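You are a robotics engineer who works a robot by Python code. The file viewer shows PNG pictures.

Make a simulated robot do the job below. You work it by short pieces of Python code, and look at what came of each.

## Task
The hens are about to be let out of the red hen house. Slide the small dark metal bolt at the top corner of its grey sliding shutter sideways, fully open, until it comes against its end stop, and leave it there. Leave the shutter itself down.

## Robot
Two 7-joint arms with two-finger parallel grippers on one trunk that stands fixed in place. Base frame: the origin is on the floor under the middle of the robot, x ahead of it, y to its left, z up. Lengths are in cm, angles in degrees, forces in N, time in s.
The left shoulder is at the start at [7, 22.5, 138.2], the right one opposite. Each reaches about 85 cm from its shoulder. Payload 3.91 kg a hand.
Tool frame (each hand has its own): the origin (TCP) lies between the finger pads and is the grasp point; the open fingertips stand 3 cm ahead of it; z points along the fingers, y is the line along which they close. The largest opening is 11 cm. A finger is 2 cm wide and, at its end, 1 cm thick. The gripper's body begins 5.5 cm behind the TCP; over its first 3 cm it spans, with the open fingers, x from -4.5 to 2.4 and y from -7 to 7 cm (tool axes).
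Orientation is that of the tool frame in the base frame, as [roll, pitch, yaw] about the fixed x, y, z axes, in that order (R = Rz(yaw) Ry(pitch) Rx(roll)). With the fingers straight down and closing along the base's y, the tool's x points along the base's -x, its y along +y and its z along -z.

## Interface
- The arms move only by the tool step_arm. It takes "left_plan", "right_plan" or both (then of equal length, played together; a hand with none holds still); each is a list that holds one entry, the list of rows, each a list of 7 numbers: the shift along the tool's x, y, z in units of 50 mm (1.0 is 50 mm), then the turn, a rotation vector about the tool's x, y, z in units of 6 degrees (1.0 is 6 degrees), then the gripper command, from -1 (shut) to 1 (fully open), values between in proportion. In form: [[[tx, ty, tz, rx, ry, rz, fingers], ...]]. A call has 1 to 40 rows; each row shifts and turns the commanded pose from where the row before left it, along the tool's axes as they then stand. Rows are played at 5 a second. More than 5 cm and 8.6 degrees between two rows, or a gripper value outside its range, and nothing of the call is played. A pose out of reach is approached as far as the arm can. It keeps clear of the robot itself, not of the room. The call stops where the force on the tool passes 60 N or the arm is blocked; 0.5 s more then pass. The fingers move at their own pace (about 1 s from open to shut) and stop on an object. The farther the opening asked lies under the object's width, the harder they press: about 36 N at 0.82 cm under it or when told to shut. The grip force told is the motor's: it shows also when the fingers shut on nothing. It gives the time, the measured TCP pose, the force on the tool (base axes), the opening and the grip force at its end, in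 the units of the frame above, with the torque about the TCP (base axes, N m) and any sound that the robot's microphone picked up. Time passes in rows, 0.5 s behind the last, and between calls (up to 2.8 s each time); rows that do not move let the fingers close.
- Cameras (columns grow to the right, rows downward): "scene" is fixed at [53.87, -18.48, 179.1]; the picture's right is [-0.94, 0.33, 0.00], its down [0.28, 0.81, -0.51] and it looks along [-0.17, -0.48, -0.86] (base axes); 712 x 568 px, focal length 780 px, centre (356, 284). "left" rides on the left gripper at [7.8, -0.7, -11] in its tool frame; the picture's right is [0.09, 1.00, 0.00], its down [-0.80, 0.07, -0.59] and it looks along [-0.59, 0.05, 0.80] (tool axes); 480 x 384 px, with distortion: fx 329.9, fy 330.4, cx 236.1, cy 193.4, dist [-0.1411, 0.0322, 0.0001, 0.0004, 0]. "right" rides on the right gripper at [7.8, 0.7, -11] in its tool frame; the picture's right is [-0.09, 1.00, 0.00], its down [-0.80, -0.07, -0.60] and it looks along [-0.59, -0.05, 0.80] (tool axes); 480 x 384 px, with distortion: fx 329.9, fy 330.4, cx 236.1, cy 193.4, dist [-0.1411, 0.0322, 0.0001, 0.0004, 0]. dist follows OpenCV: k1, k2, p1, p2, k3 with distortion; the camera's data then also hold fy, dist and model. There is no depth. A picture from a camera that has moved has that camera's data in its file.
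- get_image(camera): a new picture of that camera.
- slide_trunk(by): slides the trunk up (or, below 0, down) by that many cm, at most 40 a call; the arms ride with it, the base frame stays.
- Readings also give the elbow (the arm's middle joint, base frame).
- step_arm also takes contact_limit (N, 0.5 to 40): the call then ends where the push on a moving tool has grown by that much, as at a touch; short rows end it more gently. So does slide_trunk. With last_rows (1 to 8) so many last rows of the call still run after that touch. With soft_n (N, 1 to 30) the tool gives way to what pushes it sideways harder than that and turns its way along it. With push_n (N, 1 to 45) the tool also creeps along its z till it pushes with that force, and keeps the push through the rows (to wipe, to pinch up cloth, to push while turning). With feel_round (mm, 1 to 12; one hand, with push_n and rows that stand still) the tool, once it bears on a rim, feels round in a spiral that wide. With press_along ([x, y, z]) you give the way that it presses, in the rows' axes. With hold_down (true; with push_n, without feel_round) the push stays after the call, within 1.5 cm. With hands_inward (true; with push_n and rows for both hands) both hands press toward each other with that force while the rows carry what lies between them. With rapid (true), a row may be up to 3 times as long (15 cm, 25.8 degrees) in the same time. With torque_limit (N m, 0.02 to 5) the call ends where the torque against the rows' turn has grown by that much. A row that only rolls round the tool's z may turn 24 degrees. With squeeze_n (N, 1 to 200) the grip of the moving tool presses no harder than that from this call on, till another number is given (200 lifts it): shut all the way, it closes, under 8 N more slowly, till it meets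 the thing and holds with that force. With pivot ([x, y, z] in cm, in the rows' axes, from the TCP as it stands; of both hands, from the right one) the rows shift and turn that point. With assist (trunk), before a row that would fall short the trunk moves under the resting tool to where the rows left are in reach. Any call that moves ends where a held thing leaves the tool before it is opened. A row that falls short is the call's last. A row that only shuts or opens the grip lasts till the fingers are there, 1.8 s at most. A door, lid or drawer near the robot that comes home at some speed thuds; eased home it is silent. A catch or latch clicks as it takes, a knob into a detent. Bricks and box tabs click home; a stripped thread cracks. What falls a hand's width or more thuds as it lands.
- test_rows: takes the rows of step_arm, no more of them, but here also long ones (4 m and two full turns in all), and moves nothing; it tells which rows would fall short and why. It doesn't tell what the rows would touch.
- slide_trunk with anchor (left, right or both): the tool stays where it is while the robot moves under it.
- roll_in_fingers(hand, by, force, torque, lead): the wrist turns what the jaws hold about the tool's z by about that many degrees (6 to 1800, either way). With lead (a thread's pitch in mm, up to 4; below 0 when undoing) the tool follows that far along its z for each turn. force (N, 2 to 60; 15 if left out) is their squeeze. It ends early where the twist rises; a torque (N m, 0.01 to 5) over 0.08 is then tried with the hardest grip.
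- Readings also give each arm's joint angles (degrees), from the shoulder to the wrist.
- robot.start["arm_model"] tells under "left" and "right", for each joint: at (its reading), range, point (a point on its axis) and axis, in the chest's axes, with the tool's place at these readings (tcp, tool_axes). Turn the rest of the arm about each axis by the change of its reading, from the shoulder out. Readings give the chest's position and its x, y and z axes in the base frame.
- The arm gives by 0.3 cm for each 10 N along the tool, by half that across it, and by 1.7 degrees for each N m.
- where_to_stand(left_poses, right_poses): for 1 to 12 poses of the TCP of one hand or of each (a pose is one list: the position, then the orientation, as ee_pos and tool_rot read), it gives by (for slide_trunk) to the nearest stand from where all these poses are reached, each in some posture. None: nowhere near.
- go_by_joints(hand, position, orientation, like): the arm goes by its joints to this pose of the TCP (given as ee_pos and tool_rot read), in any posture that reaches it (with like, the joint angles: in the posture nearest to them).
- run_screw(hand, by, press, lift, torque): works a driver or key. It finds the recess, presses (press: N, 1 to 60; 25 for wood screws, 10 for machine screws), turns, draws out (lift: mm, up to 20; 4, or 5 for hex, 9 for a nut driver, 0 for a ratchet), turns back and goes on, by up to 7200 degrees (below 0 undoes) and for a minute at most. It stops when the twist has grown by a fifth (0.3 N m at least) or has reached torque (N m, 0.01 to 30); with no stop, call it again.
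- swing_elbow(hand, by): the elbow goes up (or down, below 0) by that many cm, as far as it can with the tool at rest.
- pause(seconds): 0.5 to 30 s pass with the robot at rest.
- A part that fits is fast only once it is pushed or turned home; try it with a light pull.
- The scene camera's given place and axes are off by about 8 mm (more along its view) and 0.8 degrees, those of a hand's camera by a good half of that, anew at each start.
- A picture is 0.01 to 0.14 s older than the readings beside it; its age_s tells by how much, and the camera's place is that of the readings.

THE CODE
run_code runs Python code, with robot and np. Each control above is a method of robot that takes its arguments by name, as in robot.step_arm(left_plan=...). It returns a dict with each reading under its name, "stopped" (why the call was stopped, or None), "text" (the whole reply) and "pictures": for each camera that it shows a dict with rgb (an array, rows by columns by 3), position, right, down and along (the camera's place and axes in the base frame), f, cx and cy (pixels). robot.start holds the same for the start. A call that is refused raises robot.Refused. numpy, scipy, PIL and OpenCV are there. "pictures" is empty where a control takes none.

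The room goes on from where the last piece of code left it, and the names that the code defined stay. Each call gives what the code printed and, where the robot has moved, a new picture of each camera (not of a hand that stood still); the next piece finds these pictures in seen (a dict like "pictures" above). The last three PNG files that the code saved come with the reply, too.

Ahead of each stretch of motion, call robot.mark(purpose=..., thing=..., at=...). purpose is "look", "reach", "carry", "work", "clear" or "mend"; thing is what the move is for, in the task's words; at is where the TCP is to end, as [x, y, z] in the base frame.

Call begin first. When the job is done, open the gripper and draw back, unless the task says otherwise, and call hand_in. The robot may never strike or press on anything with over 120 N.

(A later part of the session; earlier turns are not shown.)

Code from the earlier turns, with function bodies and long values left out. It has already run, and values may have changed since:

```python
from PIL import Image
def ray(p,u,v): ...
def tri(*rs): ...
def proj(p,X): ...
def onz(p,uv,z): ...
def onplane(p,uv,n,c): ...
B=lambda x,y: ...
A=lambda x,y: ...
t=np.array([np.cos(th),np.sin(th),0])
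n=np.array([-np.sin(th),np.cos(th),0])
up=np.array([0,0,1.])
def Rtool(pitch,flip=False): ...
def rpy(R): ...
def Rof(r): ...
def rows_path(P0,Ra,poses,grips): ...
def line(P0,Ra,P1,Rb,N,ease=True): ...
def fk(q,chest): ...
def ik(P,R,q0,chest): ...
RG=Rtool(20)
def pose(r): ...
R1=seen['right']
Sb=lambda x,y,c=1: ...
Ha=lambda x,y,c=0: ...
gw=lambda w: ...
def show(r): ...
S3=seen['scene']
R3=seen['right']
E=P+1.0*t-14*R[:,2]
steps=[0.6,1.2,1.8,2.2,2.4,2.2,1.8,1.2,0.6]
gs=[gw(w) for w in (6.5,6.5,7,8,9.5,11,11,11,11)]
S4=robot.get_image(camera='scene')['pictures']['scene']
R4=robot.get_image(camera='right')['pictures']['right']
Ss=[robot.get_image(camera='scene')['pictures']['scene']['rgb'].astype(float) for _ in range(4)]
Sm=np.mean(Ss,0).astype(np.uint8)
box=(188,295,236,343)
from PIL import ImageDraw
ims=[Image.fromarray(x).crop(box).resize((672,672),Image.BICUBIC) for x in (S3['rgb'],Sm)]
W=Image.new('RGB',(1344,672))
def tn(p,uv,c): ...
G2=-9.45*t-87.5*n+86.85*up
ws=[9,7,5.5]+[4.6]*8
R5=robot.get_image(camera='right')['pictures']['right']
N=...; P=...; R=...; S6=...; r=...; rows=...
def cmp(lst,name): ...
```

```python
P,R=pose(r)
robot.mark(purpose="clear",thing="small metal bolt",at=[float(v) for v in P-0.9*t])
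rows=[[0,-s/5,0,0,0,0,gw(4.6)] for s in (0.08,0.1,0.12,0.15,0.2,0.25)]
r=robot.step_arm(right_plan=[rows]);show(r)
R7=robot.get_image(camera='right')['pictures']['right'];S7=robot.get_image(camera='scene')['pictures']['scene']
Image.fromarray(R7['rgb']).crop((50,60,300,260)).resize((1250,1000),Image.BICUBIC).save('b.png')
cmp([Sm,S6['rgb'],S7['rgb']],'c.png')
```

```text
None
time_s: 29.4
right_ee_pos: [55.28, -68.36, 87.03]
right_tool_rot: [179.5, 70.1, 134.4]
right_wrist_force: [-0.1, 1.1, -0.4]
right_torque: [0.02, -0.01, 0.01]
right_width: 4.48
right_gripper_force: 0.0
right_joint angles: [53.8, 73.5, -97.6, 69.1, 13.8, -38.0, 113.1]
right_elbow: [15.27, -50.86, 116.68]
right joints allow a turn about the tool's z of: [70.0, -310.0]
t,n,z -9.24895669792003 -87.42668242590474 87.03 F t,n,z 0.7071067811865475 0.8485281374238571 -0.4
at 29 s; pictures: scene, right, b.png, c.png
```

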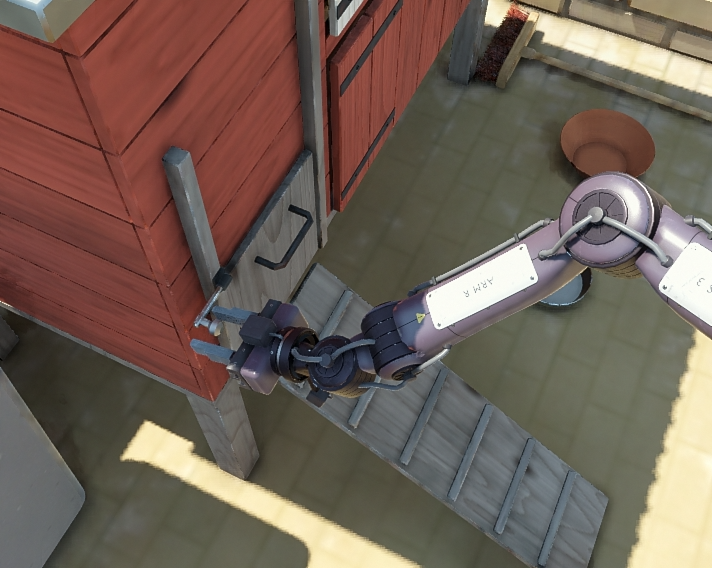

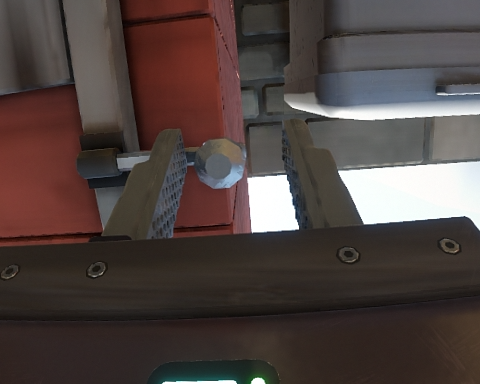

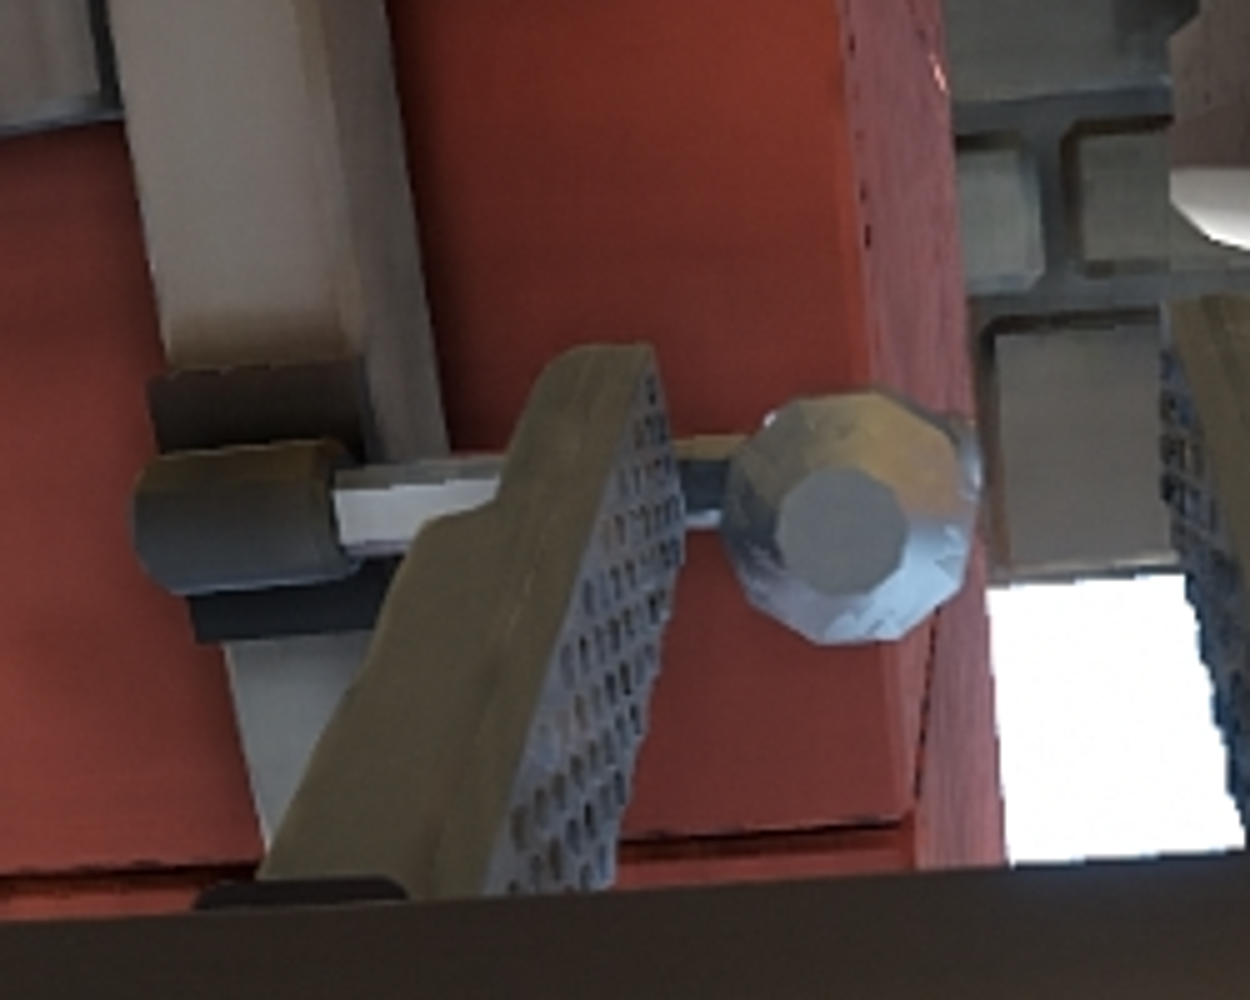

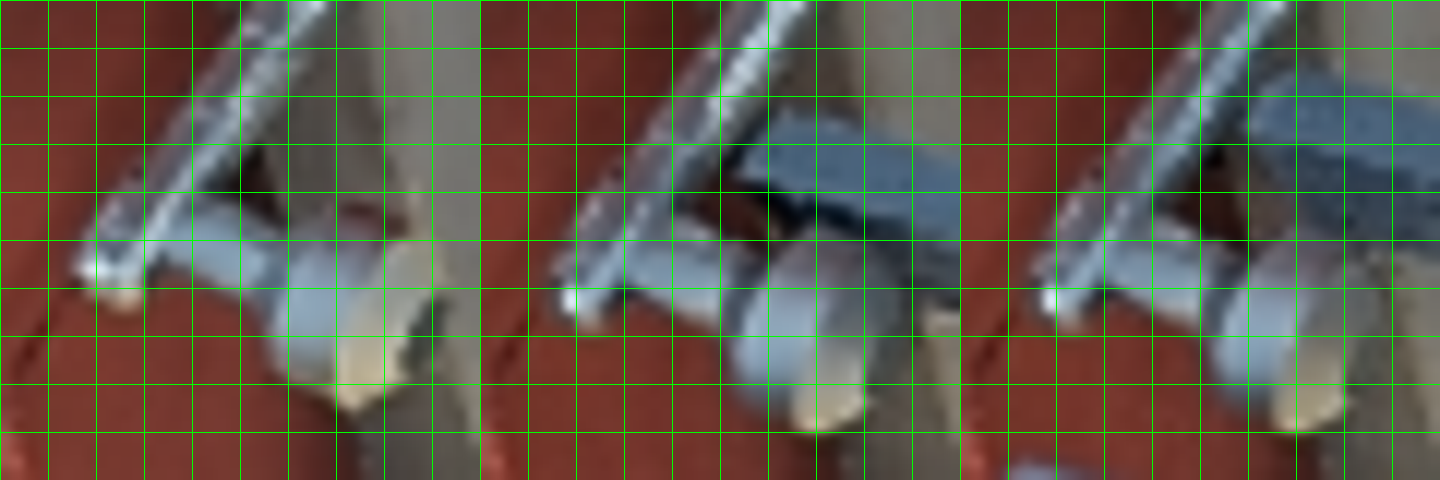

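```python
P,R=pose(r)
robot.mark(purpose="clear",thing="small metal bolt",at=[float(v) for v in P-14*R[:,2]])
gs=[gw(w) for w in (4.6,5.5,6.5,8,9.5,11,11,11,11)]
rows=[[0,0,-s/5,0,0,0,g] for s,g in zip(steps,gs)]
r=robot.step_arm(right_plan=[rows]);show(r)
S8=robot.get_image(camera='scene')['pictures']['scene'];R8=robot.get_image(camera='right')['pictures']['right']
Image.fromarray(R8['rgb']).crop((130,45,250,115)).resize((1440,840),Image.BICUBIC).save('b.png')
cmp([Sm,S6['rgb'],S8['rgb']],'c.png')
```

```text
None
time_s: 31.6
right_ee_pos: [45.83, -59.14, 91.78]
right_tool_rot: [179.9, 70.0, 135.2]
right_wrist_force: [0.1, -1.0, 0.2]
right_torque: [-0.03, 0.0, -0.04]
right_width: 10.96
right_gripper_force: 0.1
right_joint angles: [49.8, 91.9, -99.2, 105.5, 29.4, -53.6, 99.3]
right_elbow: [7.51, -52.52, 122.0]
right joints allow a turn about the tool's z of: [70.0, -270.0]
t,n,z -9.41159125759294 -74.2249988211519 91.78 F t,n,z -0.6363961030678927 -0.7778174593052023 0.2
at 32 s; pictures: scene, right, b.png, c.png
```

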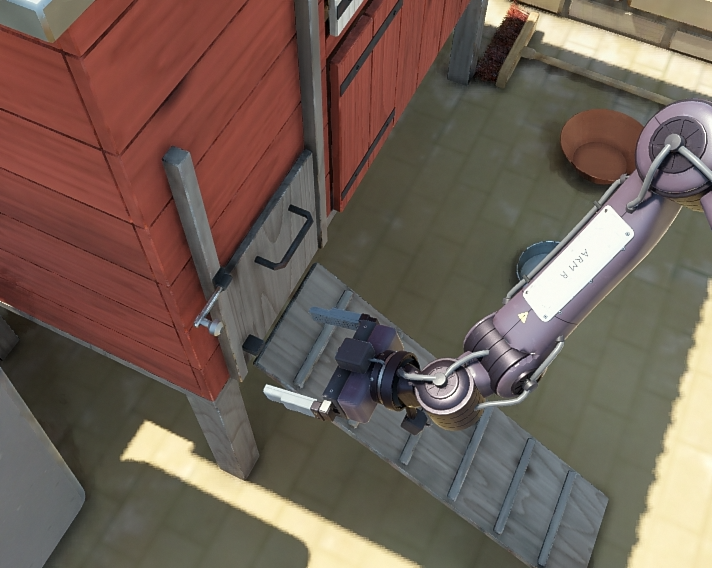

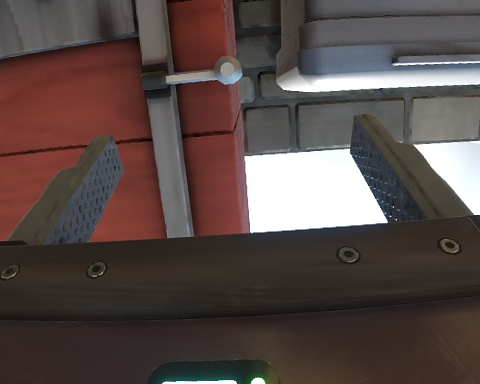

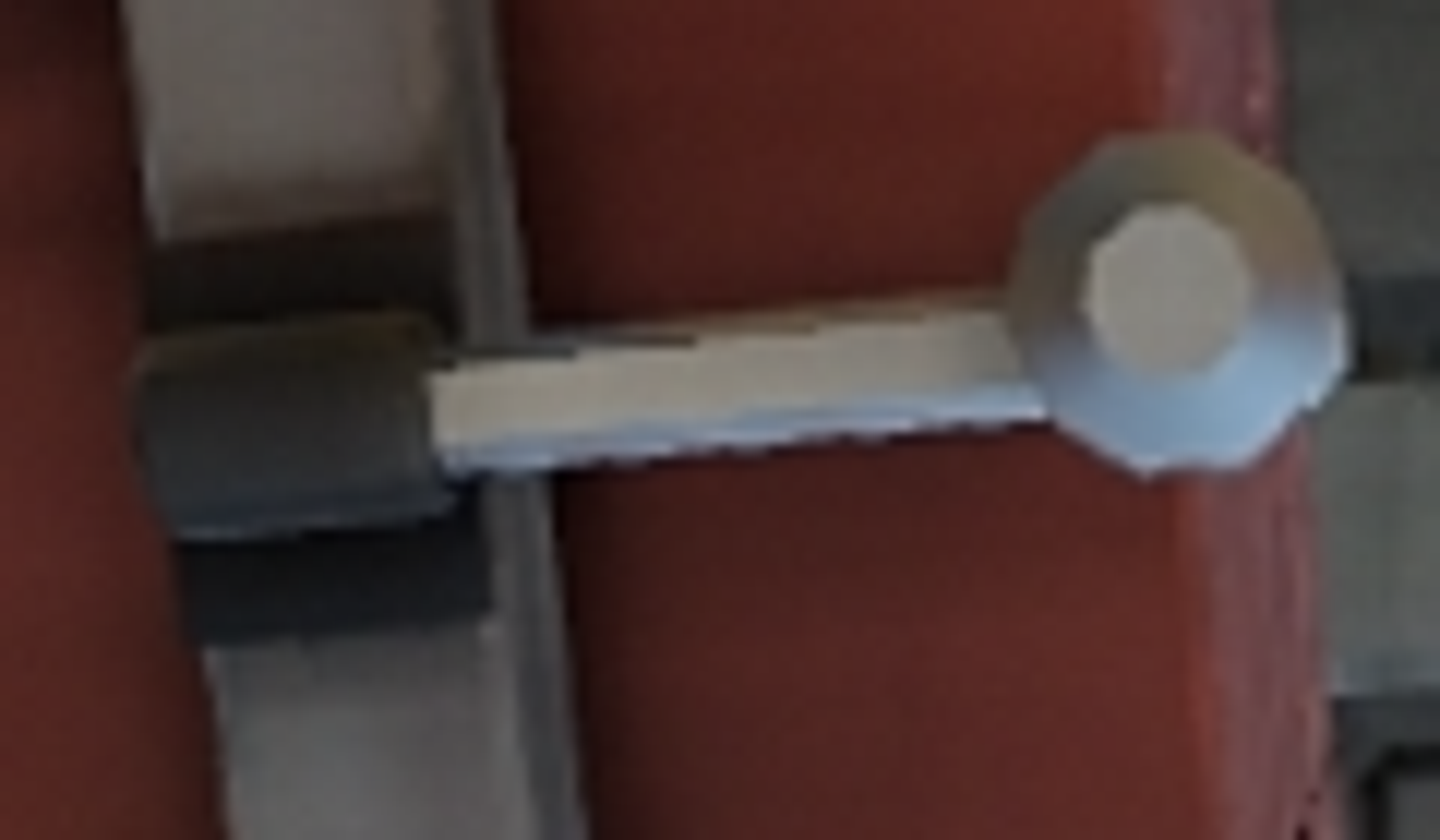

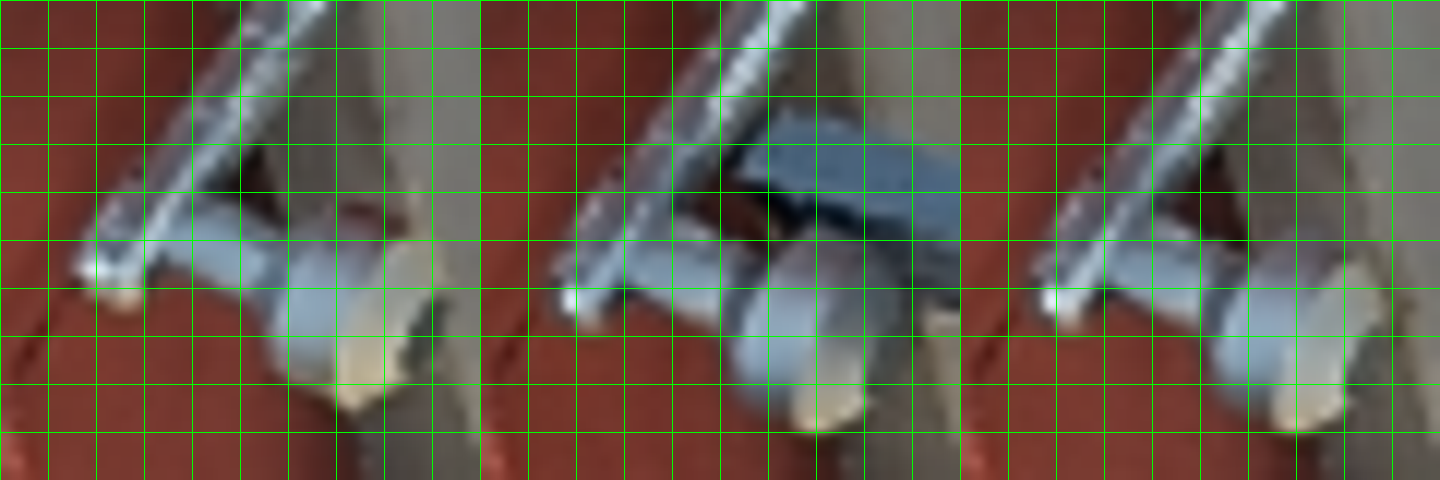

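Request:
hand_in()

```text
Handed in.
```

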